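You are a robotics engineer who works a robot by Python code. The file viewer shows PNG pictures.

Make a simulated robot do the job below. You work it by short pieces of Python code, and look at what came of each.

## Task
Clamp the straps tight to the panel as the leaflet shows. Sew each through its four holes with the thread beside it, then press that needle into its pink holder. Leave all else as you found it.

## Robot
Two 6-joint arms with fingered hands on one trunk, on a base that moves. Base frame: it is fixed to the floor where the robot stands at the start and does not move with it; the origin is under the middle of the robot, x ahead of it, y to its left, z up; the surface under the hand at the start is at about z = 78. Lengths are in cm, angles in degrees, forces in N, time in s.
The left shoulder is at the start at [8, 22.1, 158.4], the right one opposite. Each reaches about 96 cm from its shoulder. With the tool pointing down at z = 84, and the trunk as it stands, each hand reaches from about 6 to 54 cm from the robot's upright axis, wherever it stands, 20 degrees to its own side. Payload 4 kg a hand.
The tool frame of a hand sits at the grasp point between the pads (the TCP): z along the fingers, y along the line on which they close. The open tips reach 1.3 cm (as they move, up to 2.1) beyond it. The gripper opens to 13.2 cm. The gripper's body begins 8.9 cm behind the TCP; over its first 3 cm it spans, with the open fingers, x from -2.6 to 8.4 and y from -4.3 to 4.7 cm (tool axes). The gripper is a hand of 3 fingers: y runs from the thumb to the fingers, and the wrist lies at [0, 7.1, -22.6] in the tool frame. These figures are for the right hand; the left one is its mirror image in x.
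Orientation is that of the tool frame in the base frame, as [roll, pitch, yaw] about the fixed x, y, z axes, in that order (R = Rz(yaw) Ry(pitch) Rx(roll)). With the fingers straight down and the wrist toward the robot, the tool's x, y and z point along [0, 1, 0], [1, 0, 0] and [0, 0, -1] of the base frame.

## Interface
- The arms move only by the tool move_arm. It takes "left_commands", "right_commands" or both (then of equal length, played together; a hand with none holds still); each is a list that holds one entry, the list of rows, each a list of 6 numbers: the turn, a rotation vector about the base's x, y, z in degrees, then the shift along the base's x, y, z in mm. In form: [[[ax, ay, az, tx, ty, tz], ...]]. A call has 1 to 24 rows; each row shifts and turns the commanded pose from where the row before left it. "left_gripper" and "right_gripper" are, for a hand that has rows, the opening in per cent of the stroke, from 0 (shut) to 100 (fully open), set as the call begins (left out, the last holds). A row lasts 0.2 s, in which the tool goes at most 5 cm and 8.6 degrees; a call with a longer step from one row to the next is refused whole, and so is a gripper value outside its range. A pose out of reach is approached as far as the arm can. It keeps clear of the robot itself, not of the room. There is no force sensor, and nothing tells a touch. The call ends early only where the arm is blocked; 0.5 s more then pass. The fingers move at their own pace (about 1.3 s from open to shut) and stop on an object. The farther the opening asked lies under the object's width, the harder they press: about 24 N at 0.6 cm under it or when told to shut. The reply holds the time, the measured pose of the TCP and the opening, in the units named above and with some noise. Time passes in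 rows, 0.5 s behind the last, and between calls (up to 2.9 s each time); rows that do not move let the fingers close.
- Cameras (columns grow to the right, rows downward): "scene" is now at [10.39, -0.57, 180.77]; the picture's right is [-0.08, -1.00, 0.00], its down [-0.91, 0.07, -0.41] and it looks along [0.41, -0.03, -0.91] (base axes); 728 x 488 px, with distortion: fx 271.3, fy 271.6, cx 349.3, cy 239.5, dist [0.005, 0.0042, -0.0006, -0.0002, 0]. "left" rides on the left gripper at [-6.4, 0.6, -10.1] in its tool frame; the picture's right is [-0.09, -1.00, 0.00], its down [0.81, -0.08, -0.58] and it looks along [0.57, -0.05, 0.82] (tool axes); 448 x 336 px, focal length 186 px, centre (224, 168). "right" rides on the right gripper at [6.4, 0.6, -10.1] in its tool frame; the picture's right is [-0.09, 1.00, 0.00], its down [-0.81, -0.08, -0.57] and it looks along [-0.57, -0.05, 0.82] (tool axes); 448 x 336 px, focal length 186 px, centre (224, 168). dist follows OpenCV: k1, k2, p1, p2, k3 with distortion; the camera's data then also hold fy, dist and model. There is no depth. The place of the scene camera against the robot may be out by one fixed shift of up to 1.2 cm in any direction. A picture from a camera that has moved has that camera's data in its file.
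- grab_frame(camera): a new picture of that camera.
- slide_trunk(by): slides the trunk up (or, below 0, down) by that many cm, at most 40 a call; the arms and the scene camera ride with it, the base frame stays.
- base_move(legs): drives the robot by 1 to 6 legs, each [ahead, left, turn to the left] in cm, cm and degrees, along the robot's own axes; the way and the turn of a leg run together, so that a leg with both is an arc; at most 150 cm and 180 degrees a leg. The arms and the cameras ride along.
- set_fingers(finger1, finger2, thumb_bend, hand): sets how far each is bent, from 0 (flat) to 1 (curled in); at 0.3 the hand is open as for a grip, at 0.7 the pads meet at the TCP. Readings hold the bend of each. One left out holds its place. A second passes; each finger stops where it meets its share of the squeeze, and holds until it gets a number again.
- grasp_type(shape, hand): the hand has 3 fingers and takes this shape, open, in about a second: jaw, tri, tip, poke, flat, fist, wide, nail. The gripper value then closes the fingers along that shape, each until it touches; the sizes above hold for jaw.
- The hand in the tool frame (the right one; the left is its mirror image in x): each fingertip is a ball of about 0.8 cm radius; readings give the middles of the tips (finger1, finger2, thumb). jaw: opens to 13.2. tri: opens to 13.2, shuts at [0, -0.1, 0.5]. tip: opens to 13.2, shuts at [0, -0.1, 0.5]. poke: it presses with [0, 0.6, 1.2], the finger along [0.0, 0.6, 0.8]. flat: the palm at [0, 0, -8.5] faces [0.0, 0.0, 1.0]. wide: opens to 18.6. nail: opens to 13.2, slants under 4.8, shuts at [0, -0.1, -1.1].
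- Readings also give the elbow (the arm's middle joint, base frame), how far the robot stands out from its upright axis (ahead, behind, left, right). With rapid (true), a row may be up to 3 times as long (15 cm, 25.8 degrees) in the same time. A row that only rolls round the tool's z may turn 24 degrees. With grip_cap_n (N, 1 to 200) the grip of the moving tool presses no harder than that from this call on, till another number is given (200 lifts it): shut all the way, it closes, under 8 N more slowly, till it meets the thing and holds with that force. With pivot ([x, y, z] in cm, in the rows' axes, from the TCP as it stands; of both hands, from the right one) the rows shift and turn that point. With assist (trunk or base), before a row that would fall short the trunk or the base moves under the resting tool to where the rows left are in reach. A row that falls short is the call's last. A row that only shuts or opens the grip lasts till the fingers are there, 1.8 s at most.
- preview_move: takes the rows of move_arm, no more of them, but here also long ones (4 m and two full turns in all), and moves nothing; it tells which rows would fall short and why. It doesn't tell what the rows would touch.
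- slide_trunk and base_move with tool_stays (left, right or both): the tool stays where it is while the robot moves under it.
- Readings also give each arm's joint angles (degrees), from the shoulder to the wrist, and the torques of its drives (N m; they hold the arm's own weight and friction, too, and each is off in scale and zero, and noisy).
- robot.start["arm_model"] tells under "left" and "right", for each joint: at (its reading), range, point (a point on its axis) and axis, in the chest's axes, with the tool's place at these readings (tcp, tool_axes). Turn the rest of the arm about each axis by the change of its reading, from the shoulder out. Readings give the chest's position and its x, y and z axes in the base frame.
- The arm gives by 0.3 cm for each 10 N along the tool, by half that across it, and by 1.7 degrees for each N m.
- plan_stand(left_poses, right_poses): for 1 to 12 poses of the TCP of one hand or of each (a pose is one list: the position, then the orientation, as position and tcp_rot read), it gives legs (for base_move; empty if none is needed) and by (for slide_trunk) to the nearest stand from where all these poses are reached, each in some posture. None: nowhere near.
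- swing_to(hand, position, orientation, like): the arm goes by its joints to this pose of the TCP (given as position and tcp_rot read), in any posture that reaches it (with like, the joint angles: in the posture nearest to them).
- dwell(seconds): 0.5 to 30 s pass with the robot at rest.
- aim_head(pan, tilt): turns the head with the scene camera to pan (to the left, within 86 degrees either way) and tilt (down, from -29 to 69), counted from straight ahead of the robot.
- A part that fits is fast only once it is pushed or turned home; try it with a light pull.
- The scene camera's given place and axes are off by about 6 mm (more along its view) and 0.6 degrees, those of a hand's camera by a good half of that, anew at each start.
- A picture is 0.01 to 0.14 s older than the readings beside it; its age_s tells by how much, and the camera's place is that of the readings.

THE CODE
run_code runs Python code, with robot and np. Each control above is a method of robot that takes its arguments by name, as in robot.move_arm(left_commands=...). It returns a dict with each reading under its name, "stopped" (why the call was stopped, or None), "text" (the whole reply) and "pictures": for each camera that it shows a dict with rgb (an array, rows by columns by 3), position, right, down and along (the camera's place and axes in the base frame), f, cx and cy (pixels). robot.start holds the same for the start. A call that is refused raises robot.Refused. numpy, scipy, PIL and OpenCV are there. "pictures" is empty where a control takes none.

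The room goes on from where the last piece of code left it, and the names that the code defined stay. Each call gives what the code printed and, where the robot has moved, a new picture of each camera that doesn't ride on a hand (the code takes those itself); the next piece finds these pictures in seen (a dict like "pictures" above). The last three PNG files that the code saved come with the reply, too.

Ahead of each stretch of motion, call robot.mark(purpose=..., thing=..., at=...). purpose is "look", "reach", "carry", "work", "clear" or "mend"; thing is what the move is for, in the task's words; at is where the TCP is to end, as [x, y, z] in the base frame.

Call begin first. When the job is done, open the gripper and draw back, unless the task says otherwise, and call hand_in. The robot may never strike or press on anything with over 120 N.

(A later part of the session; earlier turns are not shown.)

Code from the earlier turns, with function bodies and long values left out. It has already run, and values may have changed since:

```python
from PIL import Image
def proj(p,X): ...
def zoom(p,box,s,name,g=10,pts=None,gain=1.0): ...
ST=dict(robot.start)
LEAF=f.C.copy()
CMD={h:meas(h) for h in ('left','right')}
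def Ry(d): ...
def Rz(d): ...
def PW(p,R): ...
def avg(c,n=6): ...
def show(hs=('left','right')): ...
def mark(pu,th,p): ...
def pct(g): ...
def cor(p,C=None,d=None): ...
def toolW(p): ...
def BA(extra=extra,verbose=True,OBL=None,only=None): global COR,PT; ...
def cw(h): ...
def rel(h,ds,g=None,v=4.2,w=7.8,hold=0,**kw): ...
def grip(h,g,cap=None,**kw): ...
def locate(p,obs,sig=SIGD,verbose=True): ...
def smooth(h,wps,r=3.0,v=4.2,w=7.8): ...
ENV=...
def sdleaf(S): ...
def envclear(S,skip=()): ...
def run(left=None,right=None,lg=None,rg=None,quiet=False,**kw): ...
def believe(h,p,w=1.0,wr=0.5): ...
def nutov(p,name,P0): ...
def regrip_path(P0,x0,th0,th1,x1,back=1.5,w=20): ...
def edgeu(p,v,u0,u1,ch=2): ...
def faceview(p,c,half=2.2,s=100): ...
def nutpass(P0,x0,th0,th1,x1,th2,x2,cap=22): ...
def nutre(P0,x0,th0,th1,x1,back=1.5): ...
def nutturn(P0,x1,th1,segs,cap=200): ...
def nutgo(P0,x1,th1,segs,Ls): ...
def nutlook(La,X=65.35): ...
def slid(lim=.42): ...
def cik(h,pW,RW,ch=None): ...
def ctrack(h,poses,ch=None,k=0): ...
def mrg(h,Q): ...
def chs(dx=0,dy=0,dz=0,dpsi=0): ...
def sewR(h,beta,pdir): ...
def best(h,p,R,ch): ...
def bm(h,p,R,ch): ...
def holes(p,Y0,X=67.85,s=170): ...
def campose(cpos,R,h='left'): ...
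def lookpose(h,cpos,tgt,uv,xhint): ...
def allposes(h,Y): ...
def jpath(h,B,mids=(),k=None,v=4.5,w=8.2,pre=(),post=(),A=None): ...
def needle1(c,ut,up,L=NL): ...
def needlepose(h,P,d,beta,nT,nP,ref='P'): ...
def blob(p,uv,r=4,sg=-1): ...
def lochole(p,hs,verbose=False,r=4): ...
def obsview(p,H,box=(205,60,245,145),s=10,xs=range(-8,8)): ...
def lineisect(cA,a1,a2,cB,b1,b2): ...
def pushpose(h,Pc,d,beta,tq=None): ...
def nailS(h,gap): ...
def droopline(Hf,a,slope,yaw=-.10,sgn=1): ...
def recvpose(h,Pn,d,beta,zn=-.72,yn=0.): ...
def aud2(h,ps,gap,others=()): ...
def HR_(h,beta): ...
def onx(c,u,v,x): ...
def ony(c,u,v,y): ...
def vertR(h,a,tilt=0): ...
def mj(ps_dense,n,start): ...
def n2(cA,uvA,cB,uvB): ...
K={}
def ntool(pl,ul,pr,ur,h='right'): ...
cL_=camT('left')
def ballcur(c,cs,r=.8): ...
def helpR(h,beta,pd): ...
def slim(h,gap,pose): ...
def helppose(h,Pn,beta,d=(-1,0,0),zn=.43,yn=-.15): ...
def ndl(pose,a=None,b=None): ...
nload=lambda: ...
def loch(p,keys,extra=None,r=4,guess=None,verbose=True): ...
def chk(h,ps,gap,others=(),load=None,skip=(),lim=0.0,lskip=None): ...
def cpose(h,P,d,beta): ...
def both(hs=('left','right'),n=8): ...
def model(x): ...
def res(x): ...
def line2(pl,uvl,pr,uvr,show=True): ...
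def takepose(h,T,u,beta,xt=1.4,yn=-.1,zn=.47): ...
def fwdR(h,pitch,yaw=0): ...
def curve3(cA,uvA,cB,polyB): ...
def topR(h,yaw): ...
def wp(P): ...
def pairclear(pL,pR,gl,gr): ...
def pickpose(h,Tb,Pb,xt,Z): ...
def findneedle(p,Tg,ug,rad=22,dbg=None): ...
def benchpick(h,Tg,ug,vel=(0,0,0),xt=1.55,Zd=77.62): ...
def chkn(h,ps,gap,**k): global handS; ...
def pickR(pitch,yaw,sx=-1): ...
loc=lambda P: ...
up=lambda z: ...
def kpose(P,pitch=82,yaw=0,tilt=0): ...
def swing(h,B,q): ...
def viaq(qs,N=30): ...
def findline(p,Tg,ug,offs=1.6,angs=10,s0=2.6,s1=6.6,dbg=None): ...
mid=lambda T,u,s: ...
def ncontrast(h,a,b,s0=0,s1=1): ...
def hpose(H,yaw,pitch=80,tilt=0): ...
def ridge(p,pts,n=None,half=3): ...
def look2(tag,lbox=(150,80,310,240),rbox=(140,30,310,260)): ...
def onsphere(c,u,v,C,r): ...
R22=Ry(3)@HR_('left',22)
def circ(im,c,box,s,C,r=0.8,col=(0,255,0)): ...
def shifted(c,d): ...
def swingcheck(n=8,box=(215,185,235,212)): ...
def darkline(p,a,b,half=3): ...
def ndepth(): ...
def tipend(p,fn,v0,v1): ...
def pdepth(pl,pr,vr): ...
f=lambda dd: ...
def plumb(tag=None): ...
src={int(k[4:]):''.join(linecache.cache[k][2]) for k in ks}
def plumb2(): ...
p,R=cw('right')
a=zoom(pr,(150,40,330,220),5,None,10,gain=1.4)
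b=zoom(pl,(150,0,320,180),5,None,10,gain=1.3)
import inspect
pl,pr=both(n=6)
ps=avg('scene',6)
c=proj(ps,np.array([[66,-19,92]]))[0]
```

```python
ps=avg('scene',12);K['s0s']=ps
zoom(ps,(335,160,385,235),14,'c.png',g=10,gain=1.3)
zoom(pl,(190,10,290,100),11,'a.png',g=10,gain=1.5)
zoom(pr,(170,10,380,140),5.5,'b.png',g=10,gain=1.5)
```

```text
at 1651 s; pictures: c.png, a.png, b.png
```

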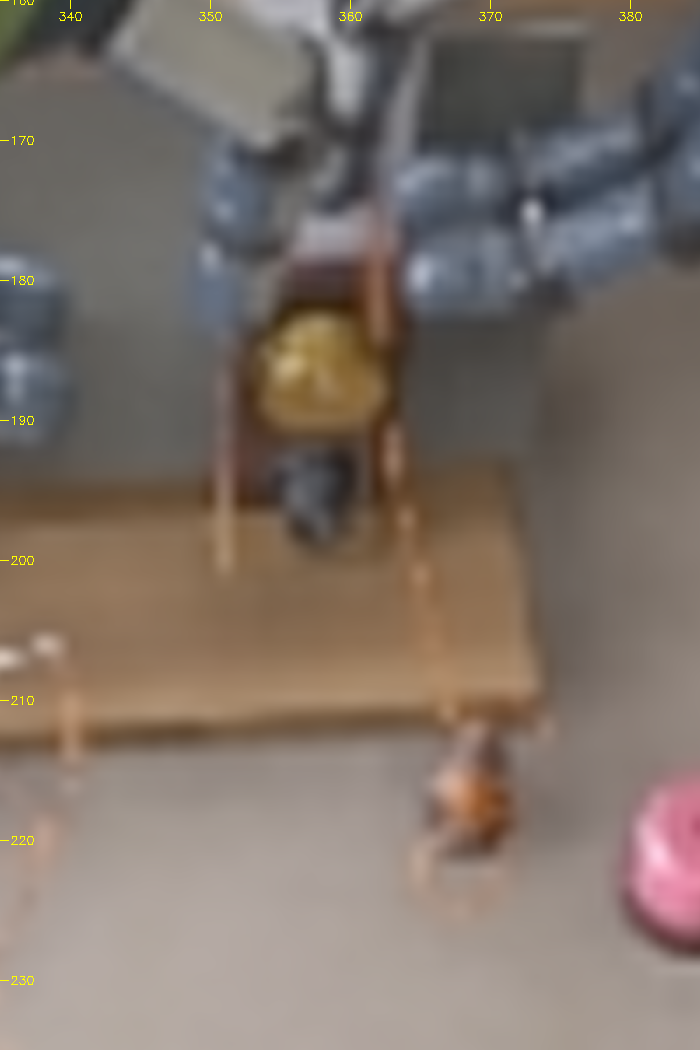

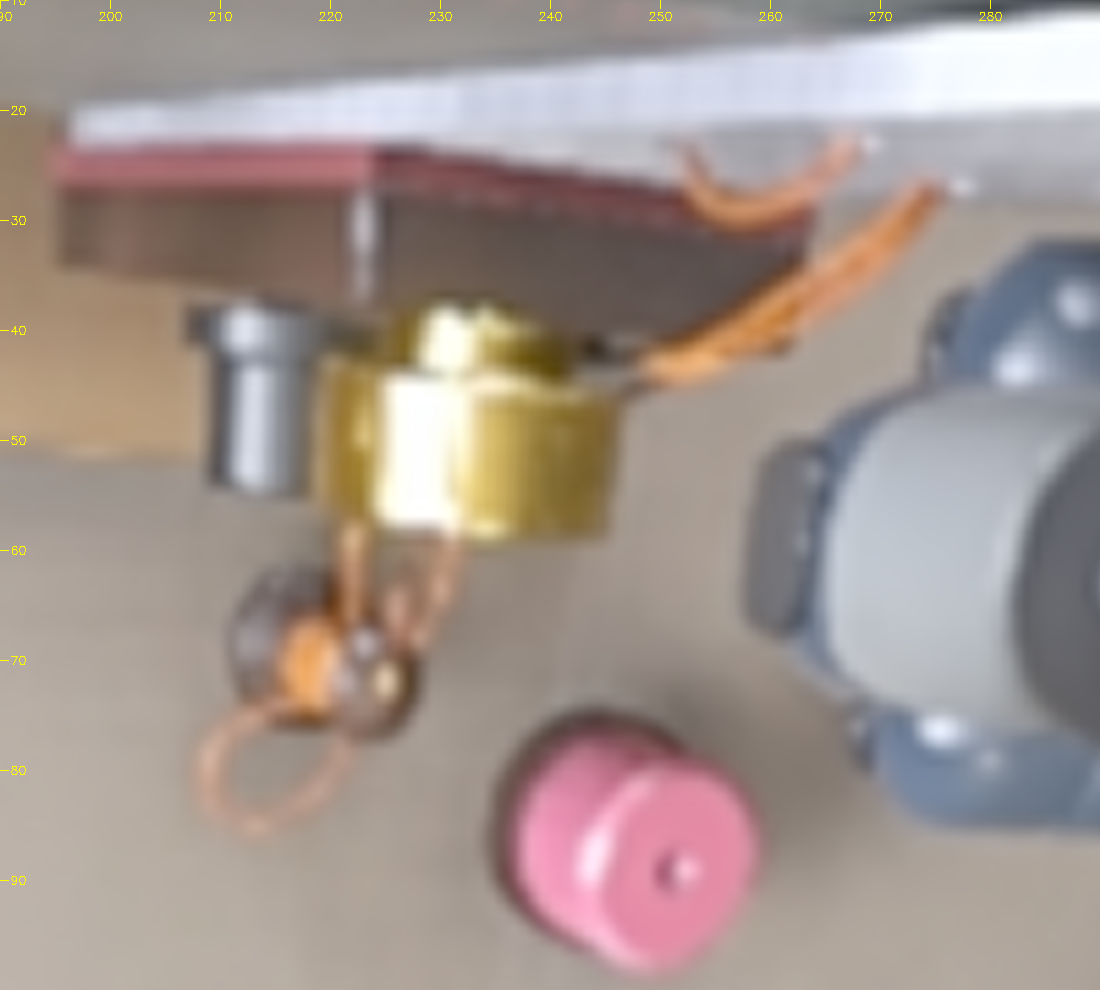

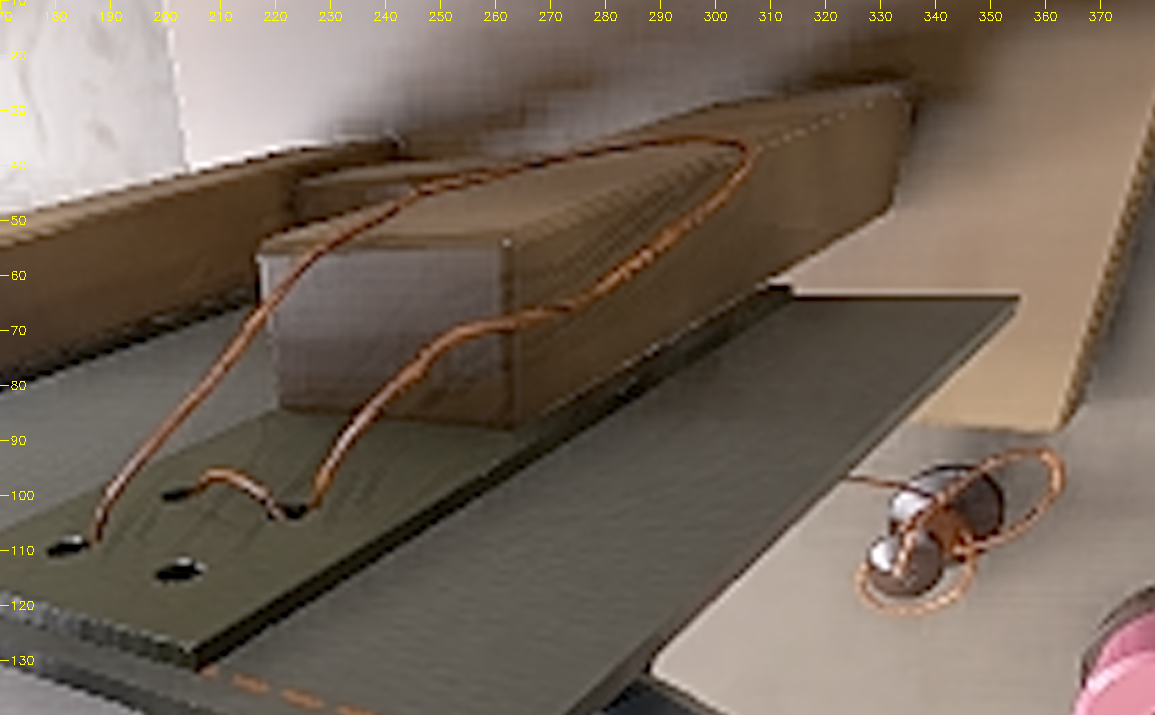

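```python
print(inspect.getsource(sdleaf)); print(LEAF); print(ENV)
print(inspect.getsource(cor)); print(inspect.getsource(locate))
o=loch(pr,['bRa','bRb','bRc','bRd'],guess=[(182,109.3),(202.3,113.5),(202,100),(222.5,103)],extra={'RpB_L':(217,56.5),'RpB_R':(263,54)})
print(o, {k:np.round(PT[k],2) for k in PT if k.startswith('Rp') or k.startswith('bR') or k.startswith('sL') or k.startswith('Lp') or k.startswith('bL')})
c=cor(pr);print(c['position'])
for uv in [(227,102),(230,94),(238,82),(250,71),(263,68),(275,65),(290,54),(305,40)]:
    print(uv,[onx(c,*uv,x).round(2) for x in (69.2,69.8,70.4)])
```

```text
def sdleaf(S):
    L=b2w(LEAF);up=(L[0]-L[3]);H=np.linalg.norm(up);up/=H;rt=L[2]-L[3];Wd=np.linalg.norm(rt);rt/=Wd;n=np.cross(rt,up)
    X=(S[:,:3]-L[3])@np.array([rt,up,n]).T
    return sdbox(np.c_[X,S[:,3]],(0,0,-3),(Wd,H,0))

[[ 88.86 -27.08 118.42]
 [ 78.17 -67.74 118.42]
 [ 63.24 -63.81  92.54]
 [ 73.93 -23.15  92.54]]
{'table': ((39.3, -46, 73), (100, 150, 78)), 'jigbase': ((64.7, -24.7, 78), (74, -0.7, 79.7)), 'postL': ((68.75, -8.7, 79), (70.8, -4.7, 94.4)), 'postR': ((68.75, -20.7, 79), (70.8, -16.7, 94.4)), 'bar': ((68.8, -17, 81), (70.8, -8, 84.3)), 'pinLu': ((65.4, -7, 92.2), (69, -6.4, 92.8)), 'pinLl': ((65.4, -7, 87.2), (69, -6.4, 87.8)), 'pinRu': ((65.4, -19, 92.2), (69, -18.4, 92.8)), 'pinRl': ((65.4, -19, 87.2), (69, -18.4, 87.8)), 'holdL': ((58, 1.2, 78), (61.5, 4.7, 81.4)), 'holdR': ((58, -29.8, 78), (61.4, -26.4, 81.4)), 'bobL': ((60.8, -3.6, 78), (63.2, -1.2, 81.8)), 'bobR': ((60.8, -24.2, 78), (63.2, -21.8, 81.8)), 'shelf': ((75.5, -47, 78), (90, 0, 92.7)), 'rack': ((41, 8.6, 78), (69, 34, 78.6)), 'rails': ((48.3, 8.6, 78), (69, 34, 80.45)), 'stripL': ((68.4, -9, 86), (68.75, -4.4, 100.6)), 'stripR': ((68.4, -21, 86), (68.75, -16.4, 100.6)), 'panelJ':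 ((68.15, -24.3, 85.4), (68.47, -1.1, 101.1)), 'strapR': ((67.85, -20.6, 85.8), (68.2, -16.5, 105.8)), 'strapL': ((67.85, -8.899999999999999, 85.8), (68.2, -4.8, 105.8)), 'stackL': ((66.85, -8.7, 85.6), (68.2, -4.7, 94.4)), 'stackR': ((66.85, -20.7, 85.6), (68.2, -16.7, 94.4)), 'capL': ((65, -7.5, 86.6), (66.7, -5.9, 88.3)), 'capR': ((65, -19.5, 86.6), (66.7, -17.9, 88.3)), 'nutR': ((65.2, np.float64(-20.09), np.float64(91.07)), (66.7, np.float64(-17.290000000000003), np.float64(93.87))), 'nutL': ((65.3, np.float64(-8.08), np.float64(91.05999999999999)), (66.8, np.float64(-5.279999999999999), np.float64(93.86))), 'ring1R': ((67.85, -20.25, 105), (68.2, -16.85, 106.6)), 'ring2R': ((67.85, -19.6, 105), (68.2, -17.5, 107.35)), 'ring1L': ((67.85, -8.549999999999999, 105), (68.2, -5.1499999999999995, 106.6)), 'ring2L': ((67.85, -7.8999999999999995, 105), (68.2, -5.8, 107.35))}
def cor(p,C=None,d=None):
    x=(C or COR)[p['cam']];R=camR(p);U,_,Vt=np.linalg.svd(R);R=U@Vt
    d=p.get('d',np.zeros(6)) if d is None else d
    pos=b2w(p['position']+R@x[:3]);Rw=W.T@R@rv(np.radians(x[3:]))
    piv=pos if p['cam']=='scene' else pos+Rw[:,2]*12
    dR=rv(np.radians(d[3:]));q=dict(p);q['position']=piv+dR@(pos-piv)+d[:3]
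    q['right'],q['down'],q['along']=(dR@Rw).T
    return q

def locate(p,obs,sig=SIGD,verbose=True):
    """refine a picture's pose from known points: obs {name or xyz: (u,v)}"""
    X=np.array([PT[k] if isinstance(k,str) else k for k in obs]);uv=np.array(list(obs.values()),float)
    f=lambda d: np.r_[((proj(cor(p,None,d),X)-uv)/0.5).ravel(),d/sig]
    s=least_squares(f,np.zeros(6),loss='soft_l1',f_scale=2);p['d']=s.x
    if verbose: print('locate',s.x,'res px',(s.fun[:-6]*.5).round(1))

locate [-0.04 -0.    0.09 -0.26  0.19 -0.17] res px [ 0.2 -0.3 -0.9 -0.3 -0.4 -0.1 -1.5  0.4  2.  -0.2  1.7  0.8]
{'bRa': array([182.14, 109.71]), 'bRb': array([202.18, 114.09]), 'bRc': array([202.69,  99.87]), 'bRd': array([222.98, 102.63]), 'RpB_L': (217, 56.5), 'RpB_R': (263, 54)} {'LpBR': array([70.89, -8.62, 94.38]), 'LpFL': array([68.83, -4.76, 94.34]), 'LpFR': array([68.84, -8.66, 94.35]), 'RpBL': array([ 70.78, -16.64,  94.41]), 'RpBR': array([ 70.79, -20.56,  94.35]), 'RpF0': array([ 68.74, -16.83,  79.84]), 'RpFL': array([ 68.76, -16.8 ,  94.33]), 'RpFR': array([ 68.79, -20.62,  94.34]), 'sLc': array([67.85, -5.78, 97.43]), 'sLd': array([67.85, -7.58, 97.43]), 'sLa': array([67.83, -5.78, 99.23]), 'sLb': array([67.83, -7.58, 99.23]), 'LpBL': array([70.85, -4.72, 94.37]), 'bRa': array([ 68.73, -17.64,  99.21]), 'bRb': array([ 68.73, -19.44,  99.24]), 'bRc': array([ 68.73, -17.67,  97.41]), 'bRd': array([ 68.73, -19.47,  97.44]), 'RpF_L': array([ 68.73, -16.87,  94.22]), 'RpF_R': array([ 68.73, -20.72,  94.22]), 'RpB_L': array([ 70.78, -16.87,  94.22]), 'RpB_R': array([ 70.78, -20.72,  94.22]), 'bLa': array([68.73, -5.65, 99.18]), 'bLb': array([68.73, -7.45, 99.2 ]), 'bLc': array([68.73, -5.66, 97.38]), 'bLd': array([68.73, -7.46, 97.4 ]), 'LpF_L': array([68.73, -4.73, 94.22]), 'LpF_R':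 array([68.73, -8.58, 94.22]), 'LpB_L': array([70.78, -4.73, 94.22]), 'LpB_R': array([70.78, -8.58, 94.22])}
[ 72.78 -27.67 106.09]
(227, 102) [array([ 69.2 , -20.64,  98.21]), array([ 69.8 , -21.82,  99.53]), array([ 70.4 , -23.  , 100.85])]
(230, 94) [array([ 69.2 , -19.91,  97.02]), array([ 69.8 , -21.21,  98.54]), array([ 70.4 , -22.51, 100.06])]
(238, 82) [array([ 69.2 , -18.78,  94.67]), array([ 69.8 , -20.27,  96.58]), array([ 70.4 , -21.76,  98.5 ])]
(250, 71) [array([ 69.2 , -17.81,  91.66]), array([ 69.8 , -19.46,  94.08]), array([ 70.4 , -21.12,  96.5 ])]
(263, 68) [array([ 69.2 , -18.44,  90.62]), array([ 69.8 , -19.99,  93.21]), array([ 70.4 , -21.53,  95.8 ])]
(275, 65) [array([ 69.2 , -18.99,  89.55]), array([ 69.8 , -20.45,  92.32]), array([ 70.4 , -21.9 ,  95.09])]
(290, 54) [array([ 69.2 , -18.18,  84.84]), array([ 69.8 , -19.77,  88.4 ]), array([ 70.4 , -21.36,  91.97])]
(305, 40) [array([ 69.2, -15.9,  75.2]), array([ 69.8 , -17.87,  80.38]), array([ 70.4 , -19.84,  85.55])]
at 1651 s; pictures: none, as the robot has not moved
```

```python
import linecache
ks=[k for k in linecache.cache if not k.startswith('/')]
print(len(ks),ks[-3:],type(src),len(src))
al=[''.join(linecache.cache[k][2]) for k in ks]
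for i,s in enumerate(al[-22:-5]):
    if 'run(' in s or 'rel(' in s or 'grip(' in s: print('#---',len(al)-22+i);print(s[:1100])
```

```text
604 ['code601', 'code602', 'code603'] <class 'dict'> 568
#--- 582
o=loch(pr,['bRb','bRd'],guess=[(228.7,200.6),(244.6,188.8)],r=3,extra={'bRa':(215.3,190.6)});print(toolW(pr)[0],ndl(toolW(pr)))
believe('right',pr);p,R=cw('right')
E=np.array([70.92,p[1]+0.07,p[2]-0.06]);print(envclear(slim('right',0,(E,R))),ndl((E,R)))
run(right=path('right',[PW(E,R)],v=0.5))
pl,pr=both();K['h4']=(pl,pr)
zoom(pl,(150,30,290,190),6,'a.png',10,gain=1.4);zoom(pr,(190,120,270,240),8,'b.png',10,gain=1.6);print(ST['right_fingertips'])
print(src[362][:900]);print(src[363][:900])
#--- 586
believe('left',pl);believe('right',pr)
p,R=cw('left')
mark('reach','right needle (point)',p+[0.2,0,0.1])
run(left=[PW(p+[0.22,0,0]-0.14*R[:,2]-0.08*R[:,1],R)]*2,quiet=True)
p1=avg('left',4)
grip('left',0,cap=5)
p2=avg('left',4);print(ST['left_fingertips'])
mark('work','right needle through hole b',cw('left')[0]-[2.5,0,0])
grip('right',2.0,cap=15)
rel('left',[[-2.6,0,0]],v=.5)
pl,pr=both();K['h5']=(pl,pr);print(ST['left_fingertips'])
zoom(pl,(170,40,290,200),6,'a.png',10,gain=1.4);zoom(pr,(190,120,270,240),8,'b.png',10,gain=1.6)
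#--- 587
p,R=cw('right');R48=sewR('right',-48,[-1,0,0])
Wt=(np.array([62.8,-26.2,103.8]),R48)
pR=smooth('right',[(np.array([72,-23,102.5]),R48),(np.array([71,-27.5,106]),R48),(np.array([65,-27.5,105.8]),R48),Wt],r=2,v=2.6)
pl_,Rl_=cw('left')
pL=[CMD['left']]*(len(pR)-4)+resample([CMD['left'],PW(pl_+[-2.6,0,0],Rl_)],v=0.55)
pL+=resample([pL[-1],PW(np.array([52.5,-18.5,99.8]),Rl_)],v=1.2)
assert chk('right',pR,2.0,lim=-0.3) and chk('right',pR[2:] if 0 else pR,2.0,lim=-0.3);print(pairclear(pL,pR,0,2))
print([round(envclear(slim('right',2,wp(x)))[0],1) for x in pR])
mark('work','right needle through hole b',(52.5,-18.5,99.8))
run(left=pL,right=pR)
pl,pr=both();K['h6']=(pl,pr);print(ST['left_fingertips'])
zoom(pl,(120,10,340,210),5,'a.png',10,gain=1.3);zoom(pr,(100,100,340,300),5,'b.png',10,gain=1.4)
#--- 591
R40=sewR('right',-40,[-1,0,0])
N0=np.array([65.6,-19.75,98.2]);G0=N0-R40@[0,-.05,.42]
pR=smooth('right',[(G0-3.0*R40[:,2],R40)],v=1.6)
pL=smooth('left',[(np.array([60.3,-14.0,102.5]),cw('left')[1])],v=2.2)
assert chk('right',pR,1.8) and chk('left',pL,2.5);print(pairclear(pL,pR,2.5,1.8))
mark('mend','right needle: lead it back into hole b',G0)
run(left=pL,right=pR,lg=pct(2.5),rg=pct(1.8),grip_cap_n=15)
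pl,pr=both();K['i1']=(pl,pr)
zoom(pl,(150,10,350,170),5.5,'a.png',10,gain=1.3);zoom(pr,(150,60,310,220),5.5,'b.png',10,gain=1.3)
#--- 593
believe('right',pr)
un=-u/np.linalg.norm(u)
G=helppose('right',P+u*(65.78-P[0])/u[0],-40,d=un,zn=.40,yn=-.05)
print(envclear(slim('right',1.4,G)))
pR=smooth('right',[G],v=0.9)
assert chk('right',pR,1.4,lim=-0.05)
run(right=pR+[pR[-1]],rg=pct(1.4))
pl,pr=both();K['i2']=(pl,pr)
zoom(pl,(220,10,330,125),8,'a.png',10,gain=1.3);zoom(pr,(170,95,270,205),8,'b.png',10,gain=1.3);print(ST['right_fingertips'])
#--- 595
believe('right',pr)
grip('right',0,cap=15)
pl,pr=both(n=3);a=zoom(pr,(170,85,270,205),6,None,10,gain=1.4)
ok=ST['right_fingertips'][1][1]>0.55 and ST['right_fingertips'][2][1]<-0.55;print(ok)
if ok:
    rel('right',[(0,0.03,0.75),(0,0.2,0.25)],v=0.22,hold=1);print(ST['right_fingertips'])
pl,pr=both(n=8);K['i3']=(pl,pr)
Image.fromarray(np.hstack([a,zoom(pr,(170,85,270,205),6,None,10,gain=1.4)])).save('b.png');zoom(pl,(220,10,330,125),7,'a.png',10,gain=1.3)
#--- 596
grip('right',1.4,cap=15)
p,R=cw('right');run(right=[PW(p-0.2*R[:,2],R)]*2,quiet=True)
pl,pr=both(n=10);K['i4']=(pl,pr)
a=zoom(pr,(170,85,270,205),7,None,10,gain=1.4);b=zoom(pl,(220,10,320,130),7,None,10,gain=1.3);Image.fromarray(np.hstack([a,b])).save('a.png')
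print(inspect.getsource(reloc))
at 1651 s; pictures: none, as the robot has not moved
```

```python
p,R=cw('right');RB=np.array([62.6,-24.2,101.8])
pR=smooth('right',[(p-2.5*R[:,2]+[-0.6,0,0],R),(RB,R)],r=1.5,v=1.6)
RL=Ry(3)@HR_('left',15)
pL=smooth('left',[(np.array([64.6,-13.4,109.3]),R22),(np.array([69.8,-13.2,109.7]),R22),(np.array([71.3,-15.5,105.5]),RL),(np.array([71.2,-19.3,100.6]),RL)],r=2.5,v=2.6)
print(chk('right',pR,1.4,lim=-0.1),chk('left',pL,2.0),pairclear(pL,pR,2.5,1.4))
print([round(envclear(slim('left',2,wp(x)))[0],1) for x in pL])
```

```text
right 5 rows env (np.float64(0.26), 'panelJ', array([ 65.7, -20.3,  99.1])) other 9.0 load (9, '') margin 11 err 0.01
left 11 rows env (np.float64(0.4), 'stripR', array([ 71.2, -19.3, 100.6])) other 9.0 load (9, '') margin 15 err 0.00
True True [3.9, 3.5, 4.2, 5.8, 7.4, 8.3, 7.9, 7.3, 6.7, 6.3, 6.4]
[np.float64(4.3), np.float64(3.3), np.float64(2.4), np.float64(1.9), np.float64(1.9), np.float64(1.8), np.float64(1.7), np.float64(1.7), np.float64(1.3), np.float64(0.4), np.float64(0.4)]
at 1651 s; pictures: none, as the robot has not moved
```

```python
mark('mend','right thread: reach the rear strand at hole d',(71.2,-19.3,100.6))
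run(left=pL,right=pR,lg=pct(2.0))
pl,pr=both(n=6);K['j1']=(pl,pr)
zoom(pl,(120,90,340,290),5,'a.png',10,gain=1.6);zoom(pr,(150,10,360,190),5.5,'b.png',10,gain=1.4)
```

```text
t 1653.8
left W [ 71.24 -19.16 100.69] err [0.04 0.14 0.09] rot err [-0.05 -0.07 -0.13] gap 1.92 q [-16.1  40.7  65.7  52.9 -88.8 114.1]
right W [ 62.58 -24.5  101.81] err [-0.02 -0.3   0.01] rot err [ 0.1  -0.16 -0.05] gap 1.36 q [  11.9   20.8   88.1   84.3 -104.   110.6]
at 1654 s; pictures: scene, a.png, b.png
```

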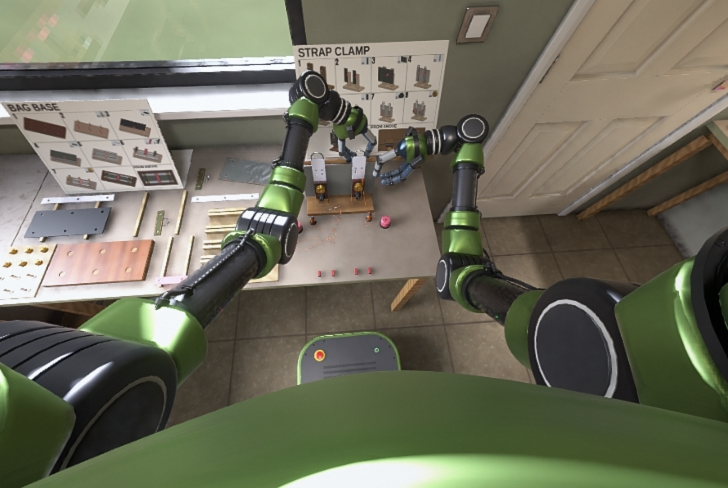

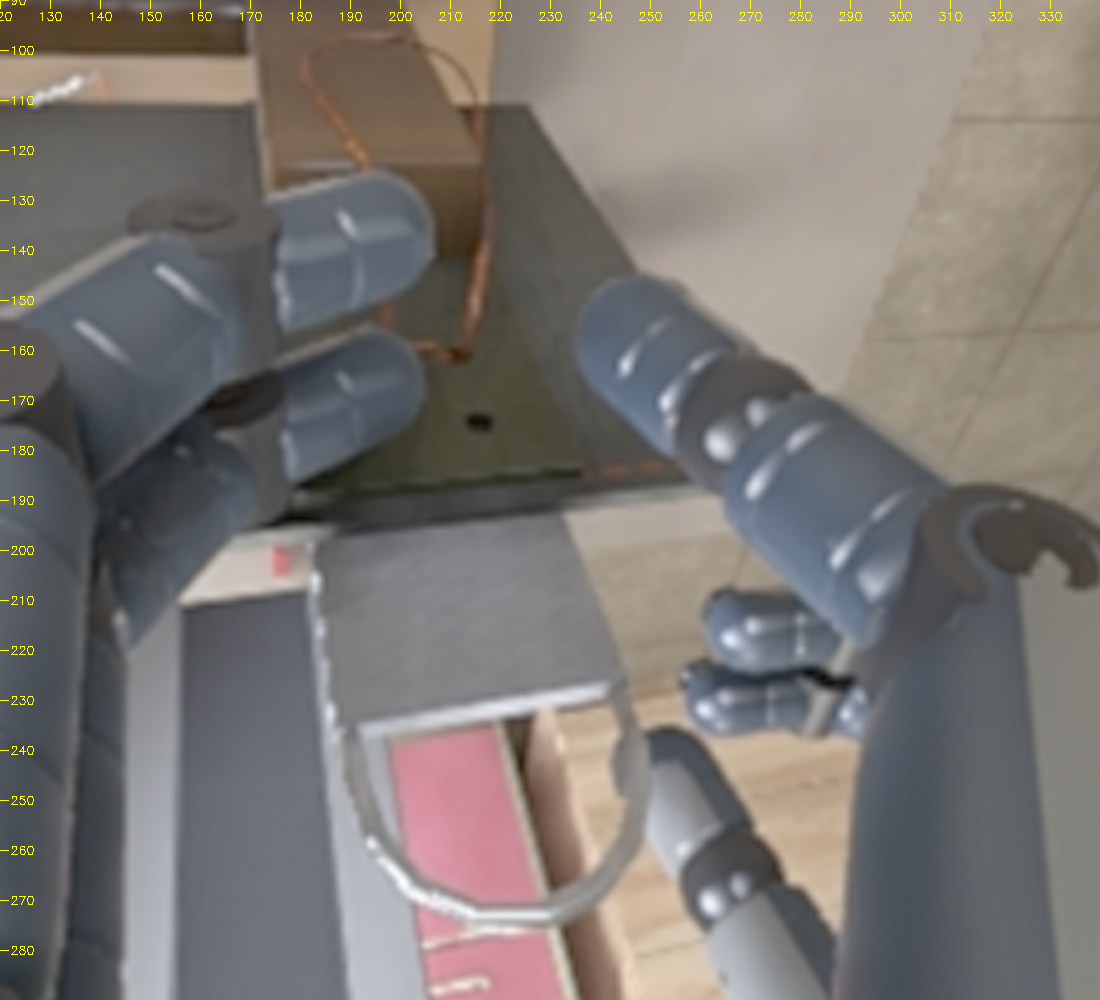

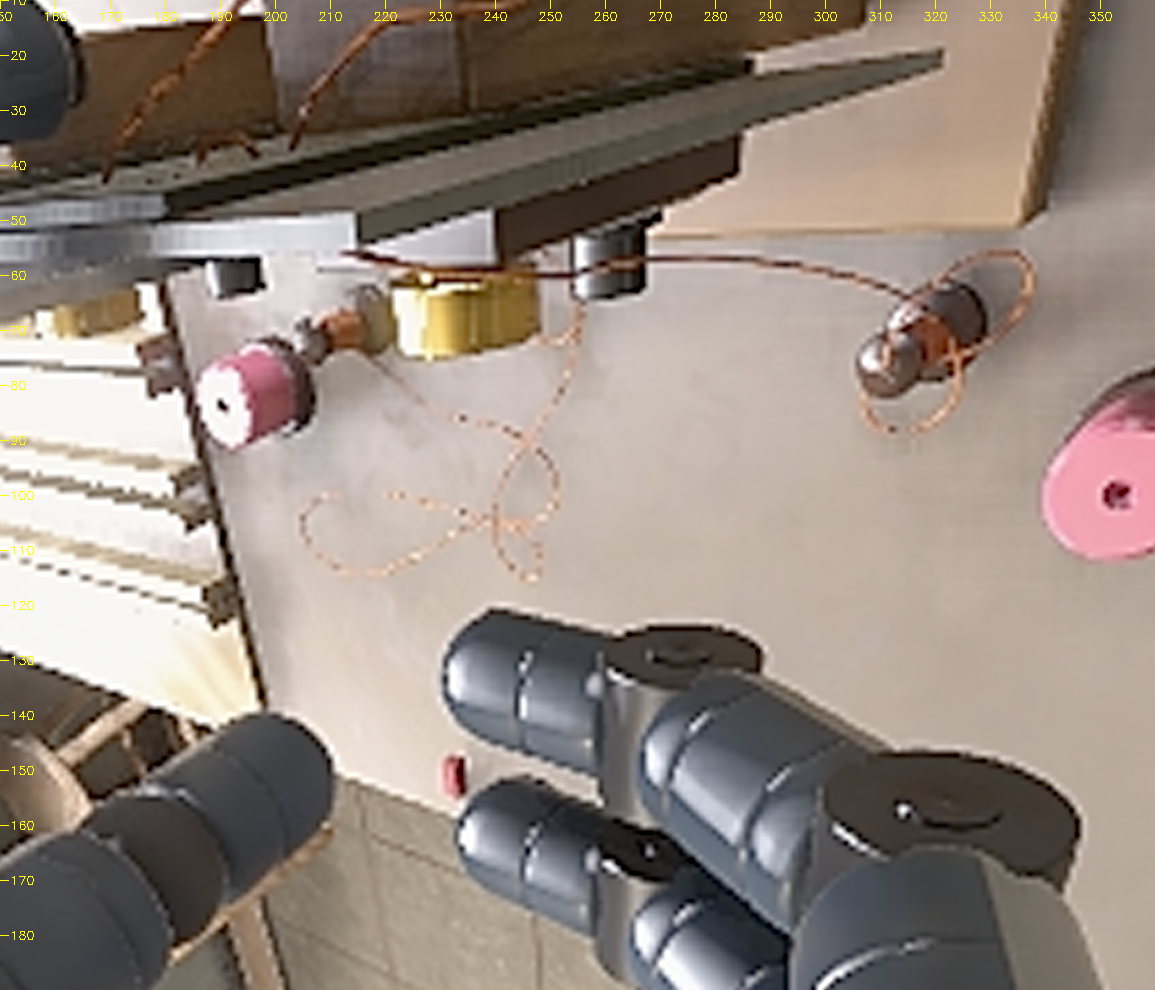

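```python
o=loch(pl,['bRb'],guess=[(215.8,174.5)],r=3,extra={'RpB_R':(216,122.5),'RpB_L':(174.5,122.7),'bRd':(211.8,161.2)})
cl=cor(pl);cr0=cor(K['s0r'])
polyB=[(226.5,102),(228,98),(231,92),(238,82),(245,75),(252,70.5),(263,68),(275,65),(283,59),(290,54),(298,47),(305,40)]
C=curve3(cl,[(213.5,159),(214.7,154),(215.7,148),(217,141),(217.7,135),(217.3,128),(216,120),(215.5,112)],cr0,polyB)
print(toolW(pl)[0],cw('left')[0],ST['left_fingertips'])
zoom(pl,(170,90,260,190),10,'a.png',10,gain=1.6,pts=None)
zoom(pr,(190,30,280,90),12,'b.png',10,gain=1.6)
```

```text
locate [-0.02 -0.05 -0.05 -0.2   0.   -0.05] res px [-0.9 -0.1  1.9 -0.   1.5  0.4 -1.2 -0.3]
[ 68.78 -19.77  97.26] 0.0
[ 69.15 -19.9   97.03] 0.2
[ 69.53 -20.04  96.67] 0.1
[ 69.91 -20.25  96.13] 0.2
[ 70.13 -20.46  95.45] 0.1
[ 70.04 -20.81  93.89] 0.2
[ 70.17 -21.03  92.31] 0.1
[ 70.48 -21.26  90.96] 0.1
[ 71.22 -19.22 100.64] [ 71.2 -19.3 100.6] [[-1.22, 1.82, 0.54], [1.17, 1.78, 0.49], [0.02, -1.83, 0.37]]
at 1654 s; pictures: a.png, b.png
```

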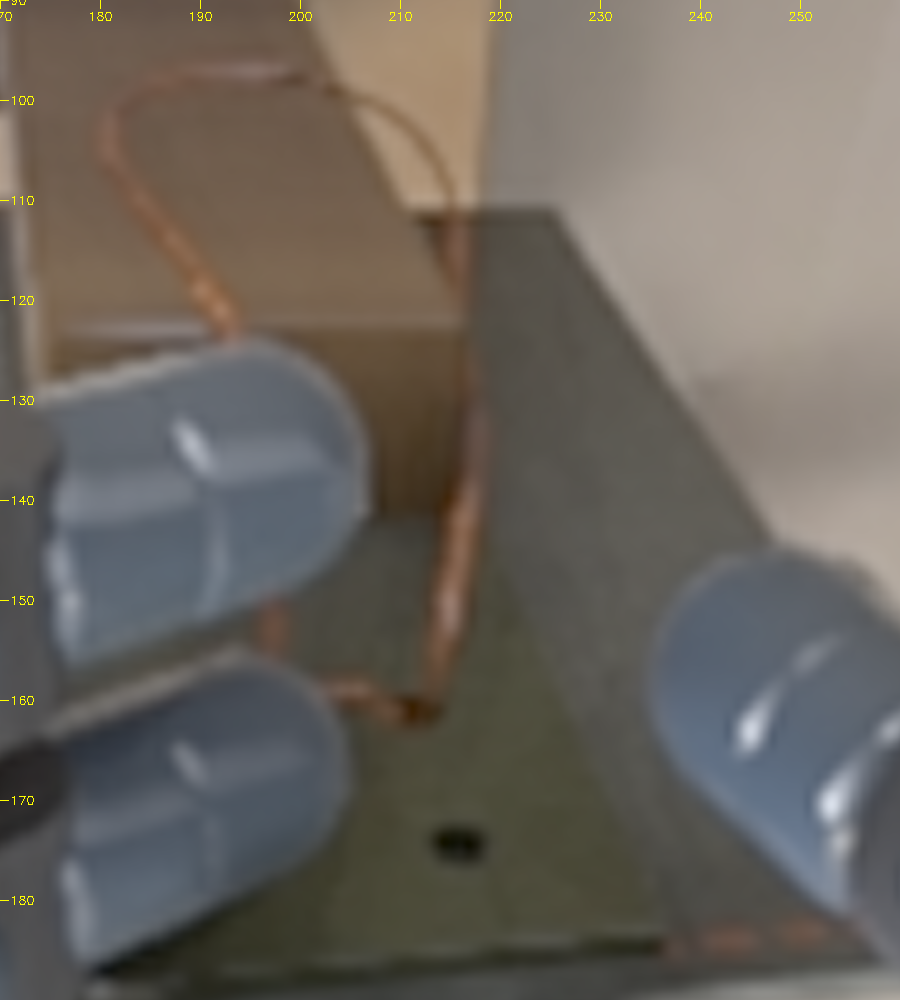

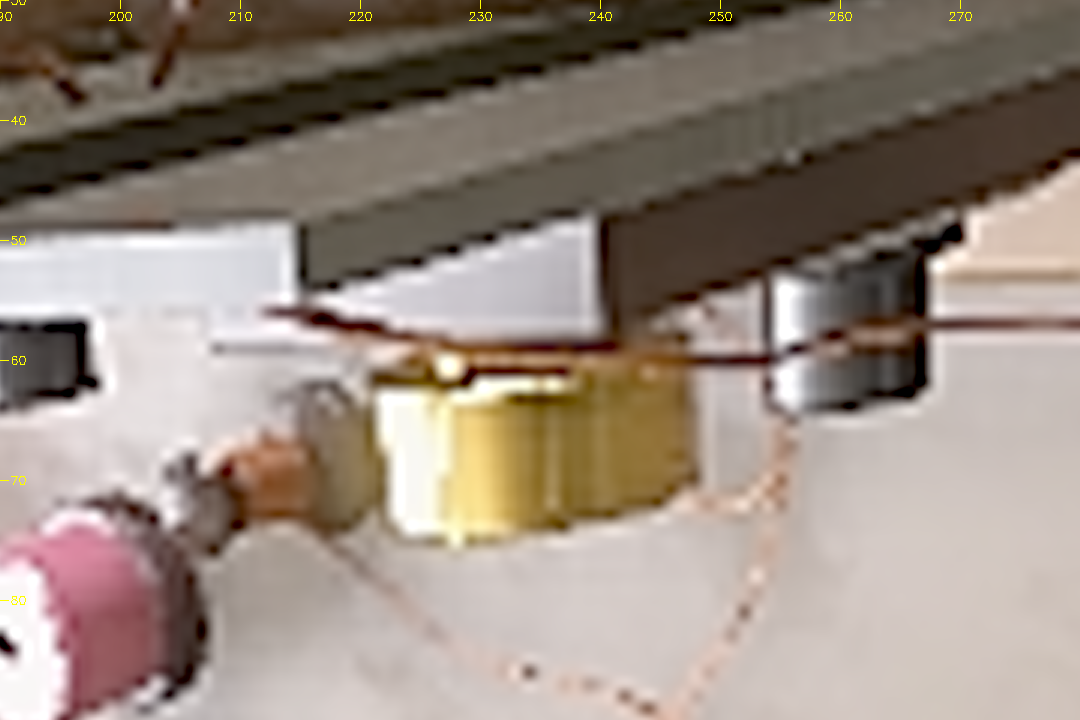

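```python
believe('left',pl)
Pc=np.array([70.10,-20.42,95.62]);RP_=Rz(-9)@Ry(2)@HR_('left',9)
G=Pc-RP_@[0.6,0,0.45];print(G,envclear(slim('left',1.3,(G,RP_))),envclear(slim('left',0,(G,RP_))))
print([(G+RP_@t).round(2) for t in ([1.2,1.47,.5],[1.2,.55,.5],[0,-1.47,.4],[0,-.55,.4])])
pL=smooth('left',[(G-1.8*RP_[:,2]+[0.1,-0.1,0],RP_),(G,RP_)],r=1,v=1.1)
print([round(envclear(slim('left',1.3,wp(x)))[0],2) for x in pL],pairclear(pL,[CMD['right']],1.3,1.4))
assert chk('left',pL,1.3,lim=-0.35)
mark('mend','right thread: pinch the rear strand at hole d',G)
run(left=pL+[pL[-1]],lg=pct(1.3))
pl,pr=both(n=6);K['j2']=(pl,pr)
zoom(pl,(170,100,280,220),8,'a.png',10,gain=1.7);zoom(pr,(160,0,280,70),8,'b.png',10,gain=1.6)
```

```text
[ 70.72 -20.45  96.04] (np.float64(0.16911473884454997), 'ring1R') (np.float64(0.07826779114834603), 'stripR')
[array([ 69.72, -18.9 ,  95.36]), array([ 69.59, -19.8 ,  95.51]), array([ 70.48, -21.94,  95.88]), array([ 70.61, -21.04,  95.73])]
[np.float64(0.41), np.float64(0.4), np.float64(0.38), np.float64(0.33), np.float64(0.23), np.float64(0.17)] [6.3, 6.0, 5.3, 4.9, 4.6, 4.6]
left 6 rows env (np.float64(0.17), 'ring1R', array([ 70.7, -20.4,  96. ])) other 9.0 load (9, '') margin 24 err 0.00
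t 1655.7
left W [ 70.78 -20.45  96.22] err [ 0.06 -0.    0.17] rot err [ 0.13  0.01 -0.12] gap 1.27 q [-19.1  43.7  54.6  48.3 -89.7 103.4]
at 1656 s; pictures: scene, a.png, b.png
```

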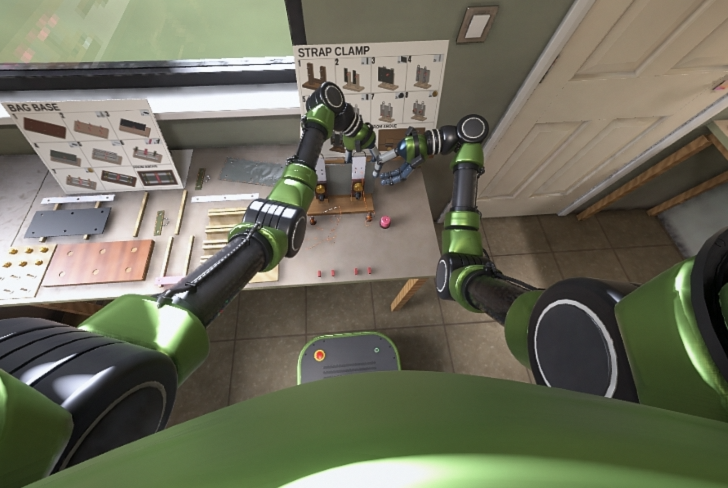

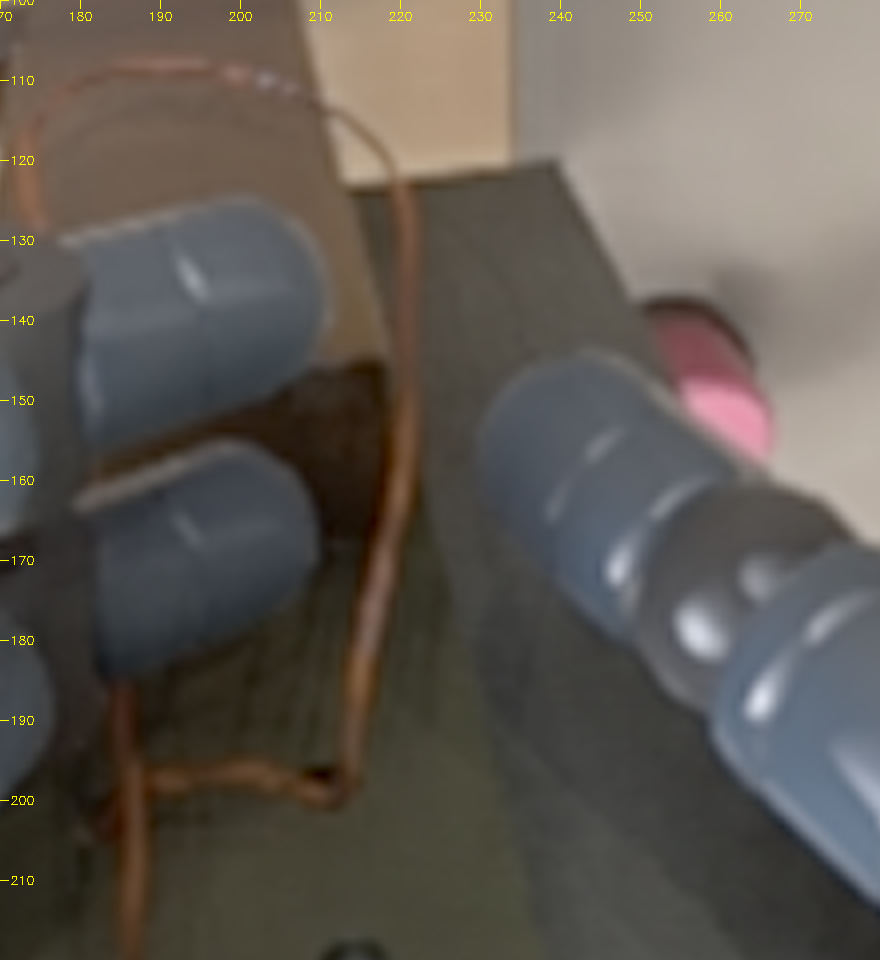

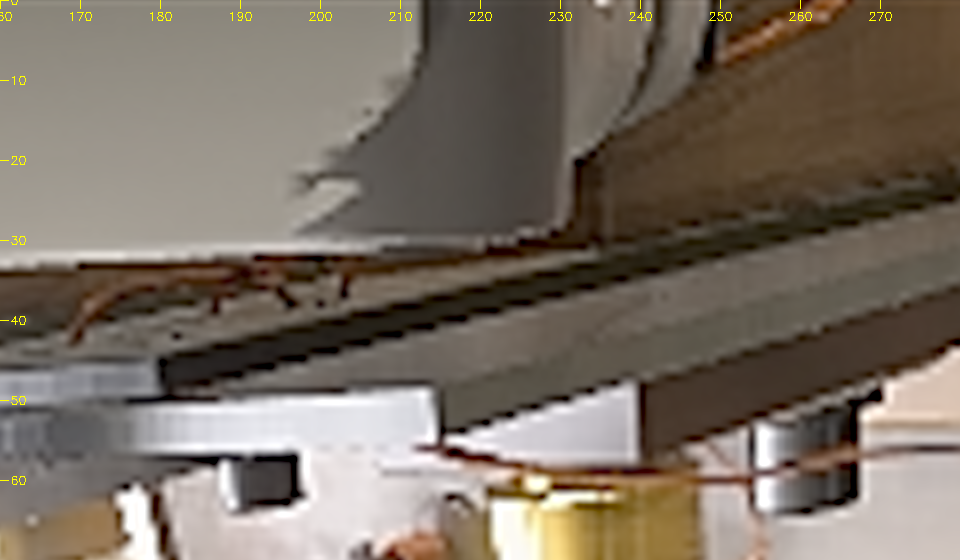

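```python
o=loch(pl,['bRd'],guess=[(210.5,198)],r=3,extra={'RpB_R':(218.5,145.5),'bRb':(214.3,220.5),'bRc':(184,202)})
t,R=toolW(pl);print(t,proj(cL_,np.array([[.6,0,.45]])),[( (c-t)@R).round(2) for c in C[2:6]])
grip('left',0,cap=7)
p1=avg('left',4)
mark('mend','right thread: draw the needle back through hole d',cw('left')[0]+[6,0,4])
rel('left',[[1.3,0.1,0.9]],v=0.6)
pl=avg('left',6);K['j3']=(p1,pl)
a=zoom(p1,(170,100,270,230),6,None,10,gain=1.7);b=zoom(pl,(170,100,270,230),6,None,10,gain=1.7);Image.fromarray(np.hstack([a,b])).save('a.png');print(ST['left_fingertips'])
```

```text
locate [ 0.14  0.06  0.   -0.16 -0.01 -0.07] res px [ 0.4  1.3  1.6 -0.8 -1.3 -0.2 -0.4 -0.2]
[ 70.91 -20.39  96.22] [[218.69 163.09]] [array([ 1.44,  0.06, -0.41]), array([ 1.01, -0.  ,  0.13]), array([ 0.73, -0.07,  0.81]), array([ 0.71, -0.17,  2.42])]
t 1660.0 gap 0.0 [[-1.18, 0.3, 0.62], [1.2, 0.4, 0.43], [0.0, -0.5, 0.39]] [0.72, 0.71, 0.7]
t 1661.2
left W [ 72.14 -20.37  97.14] err [ 0.12 -0.02  0.19] rot err [ 0.08 -0.17 -0.04] gap 0.0 q [-18.6  46.6  50.8  48.3 -89.5 102.4]
[[-1.17, 0.16, 0.59], [1.26, 0.32, 0.53], [-0.04, -0.41, 0.35]]
at 1661 s; pictures: scene, a.png
```

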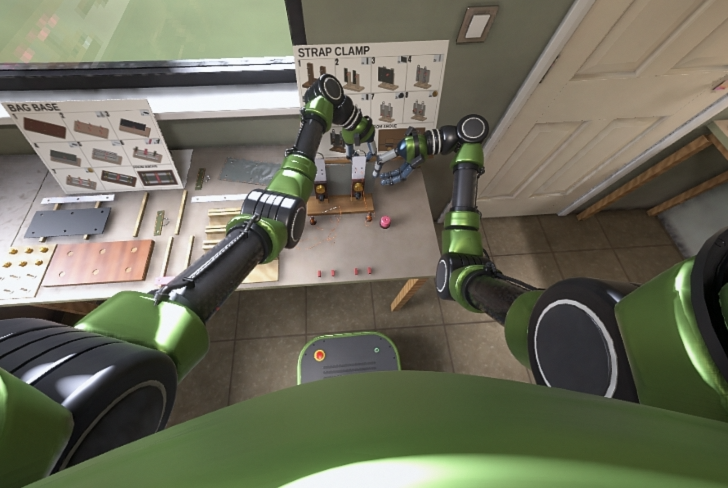

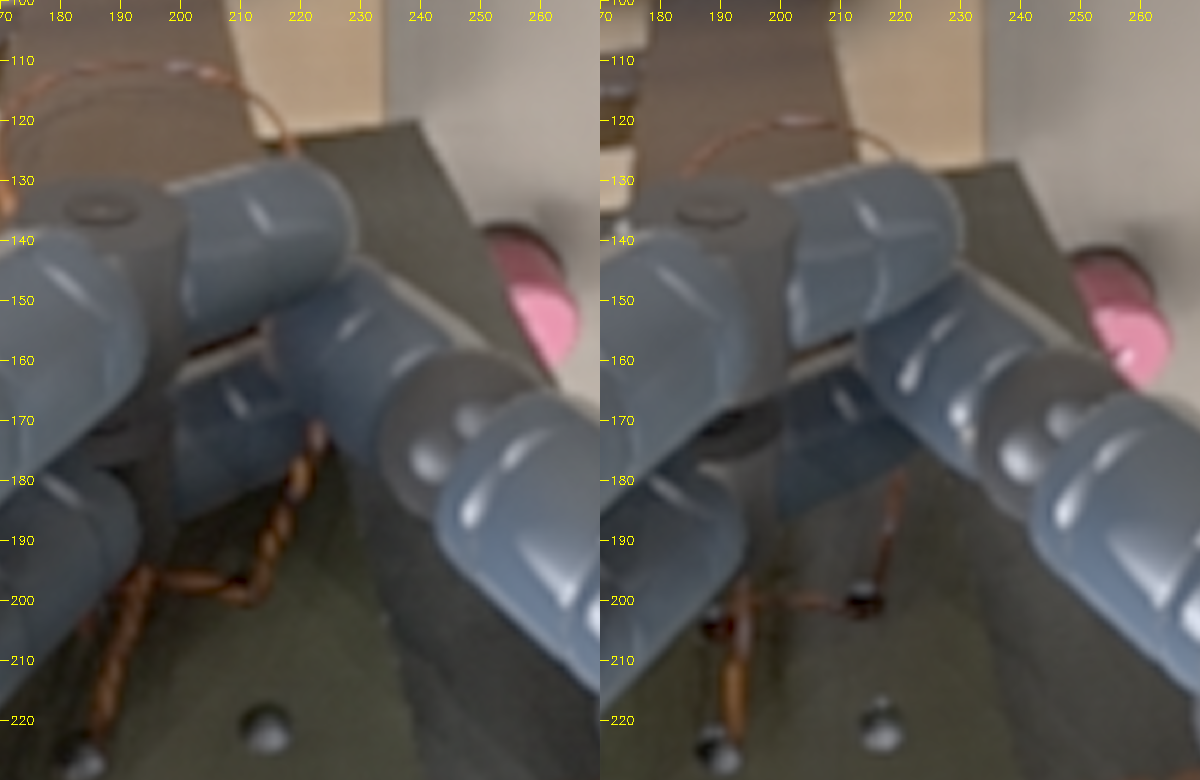

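```python
mark('mend','right thread: pinch the rear strand at hole d',G)
grip('left',1.3,cap=7)
pl,pr=both(n=6);K['j4']=(pl,pr)
zoom(pl,(170,100,280,230),7,'a.png',10,gain=1.7);zoom(pr,(160,0,280,70),8,'b.png',10,gain=1.8)
```

```text
t 1662.3 gap 1.29 [[-1.16, 1.48, 0.5], [1.24, 1.39, 0.56], [-0.01, -1.61, 0.36]] [0.66, 0.66, 0.66]
at 1663 s; pictures: scene, a.png, b.png
```

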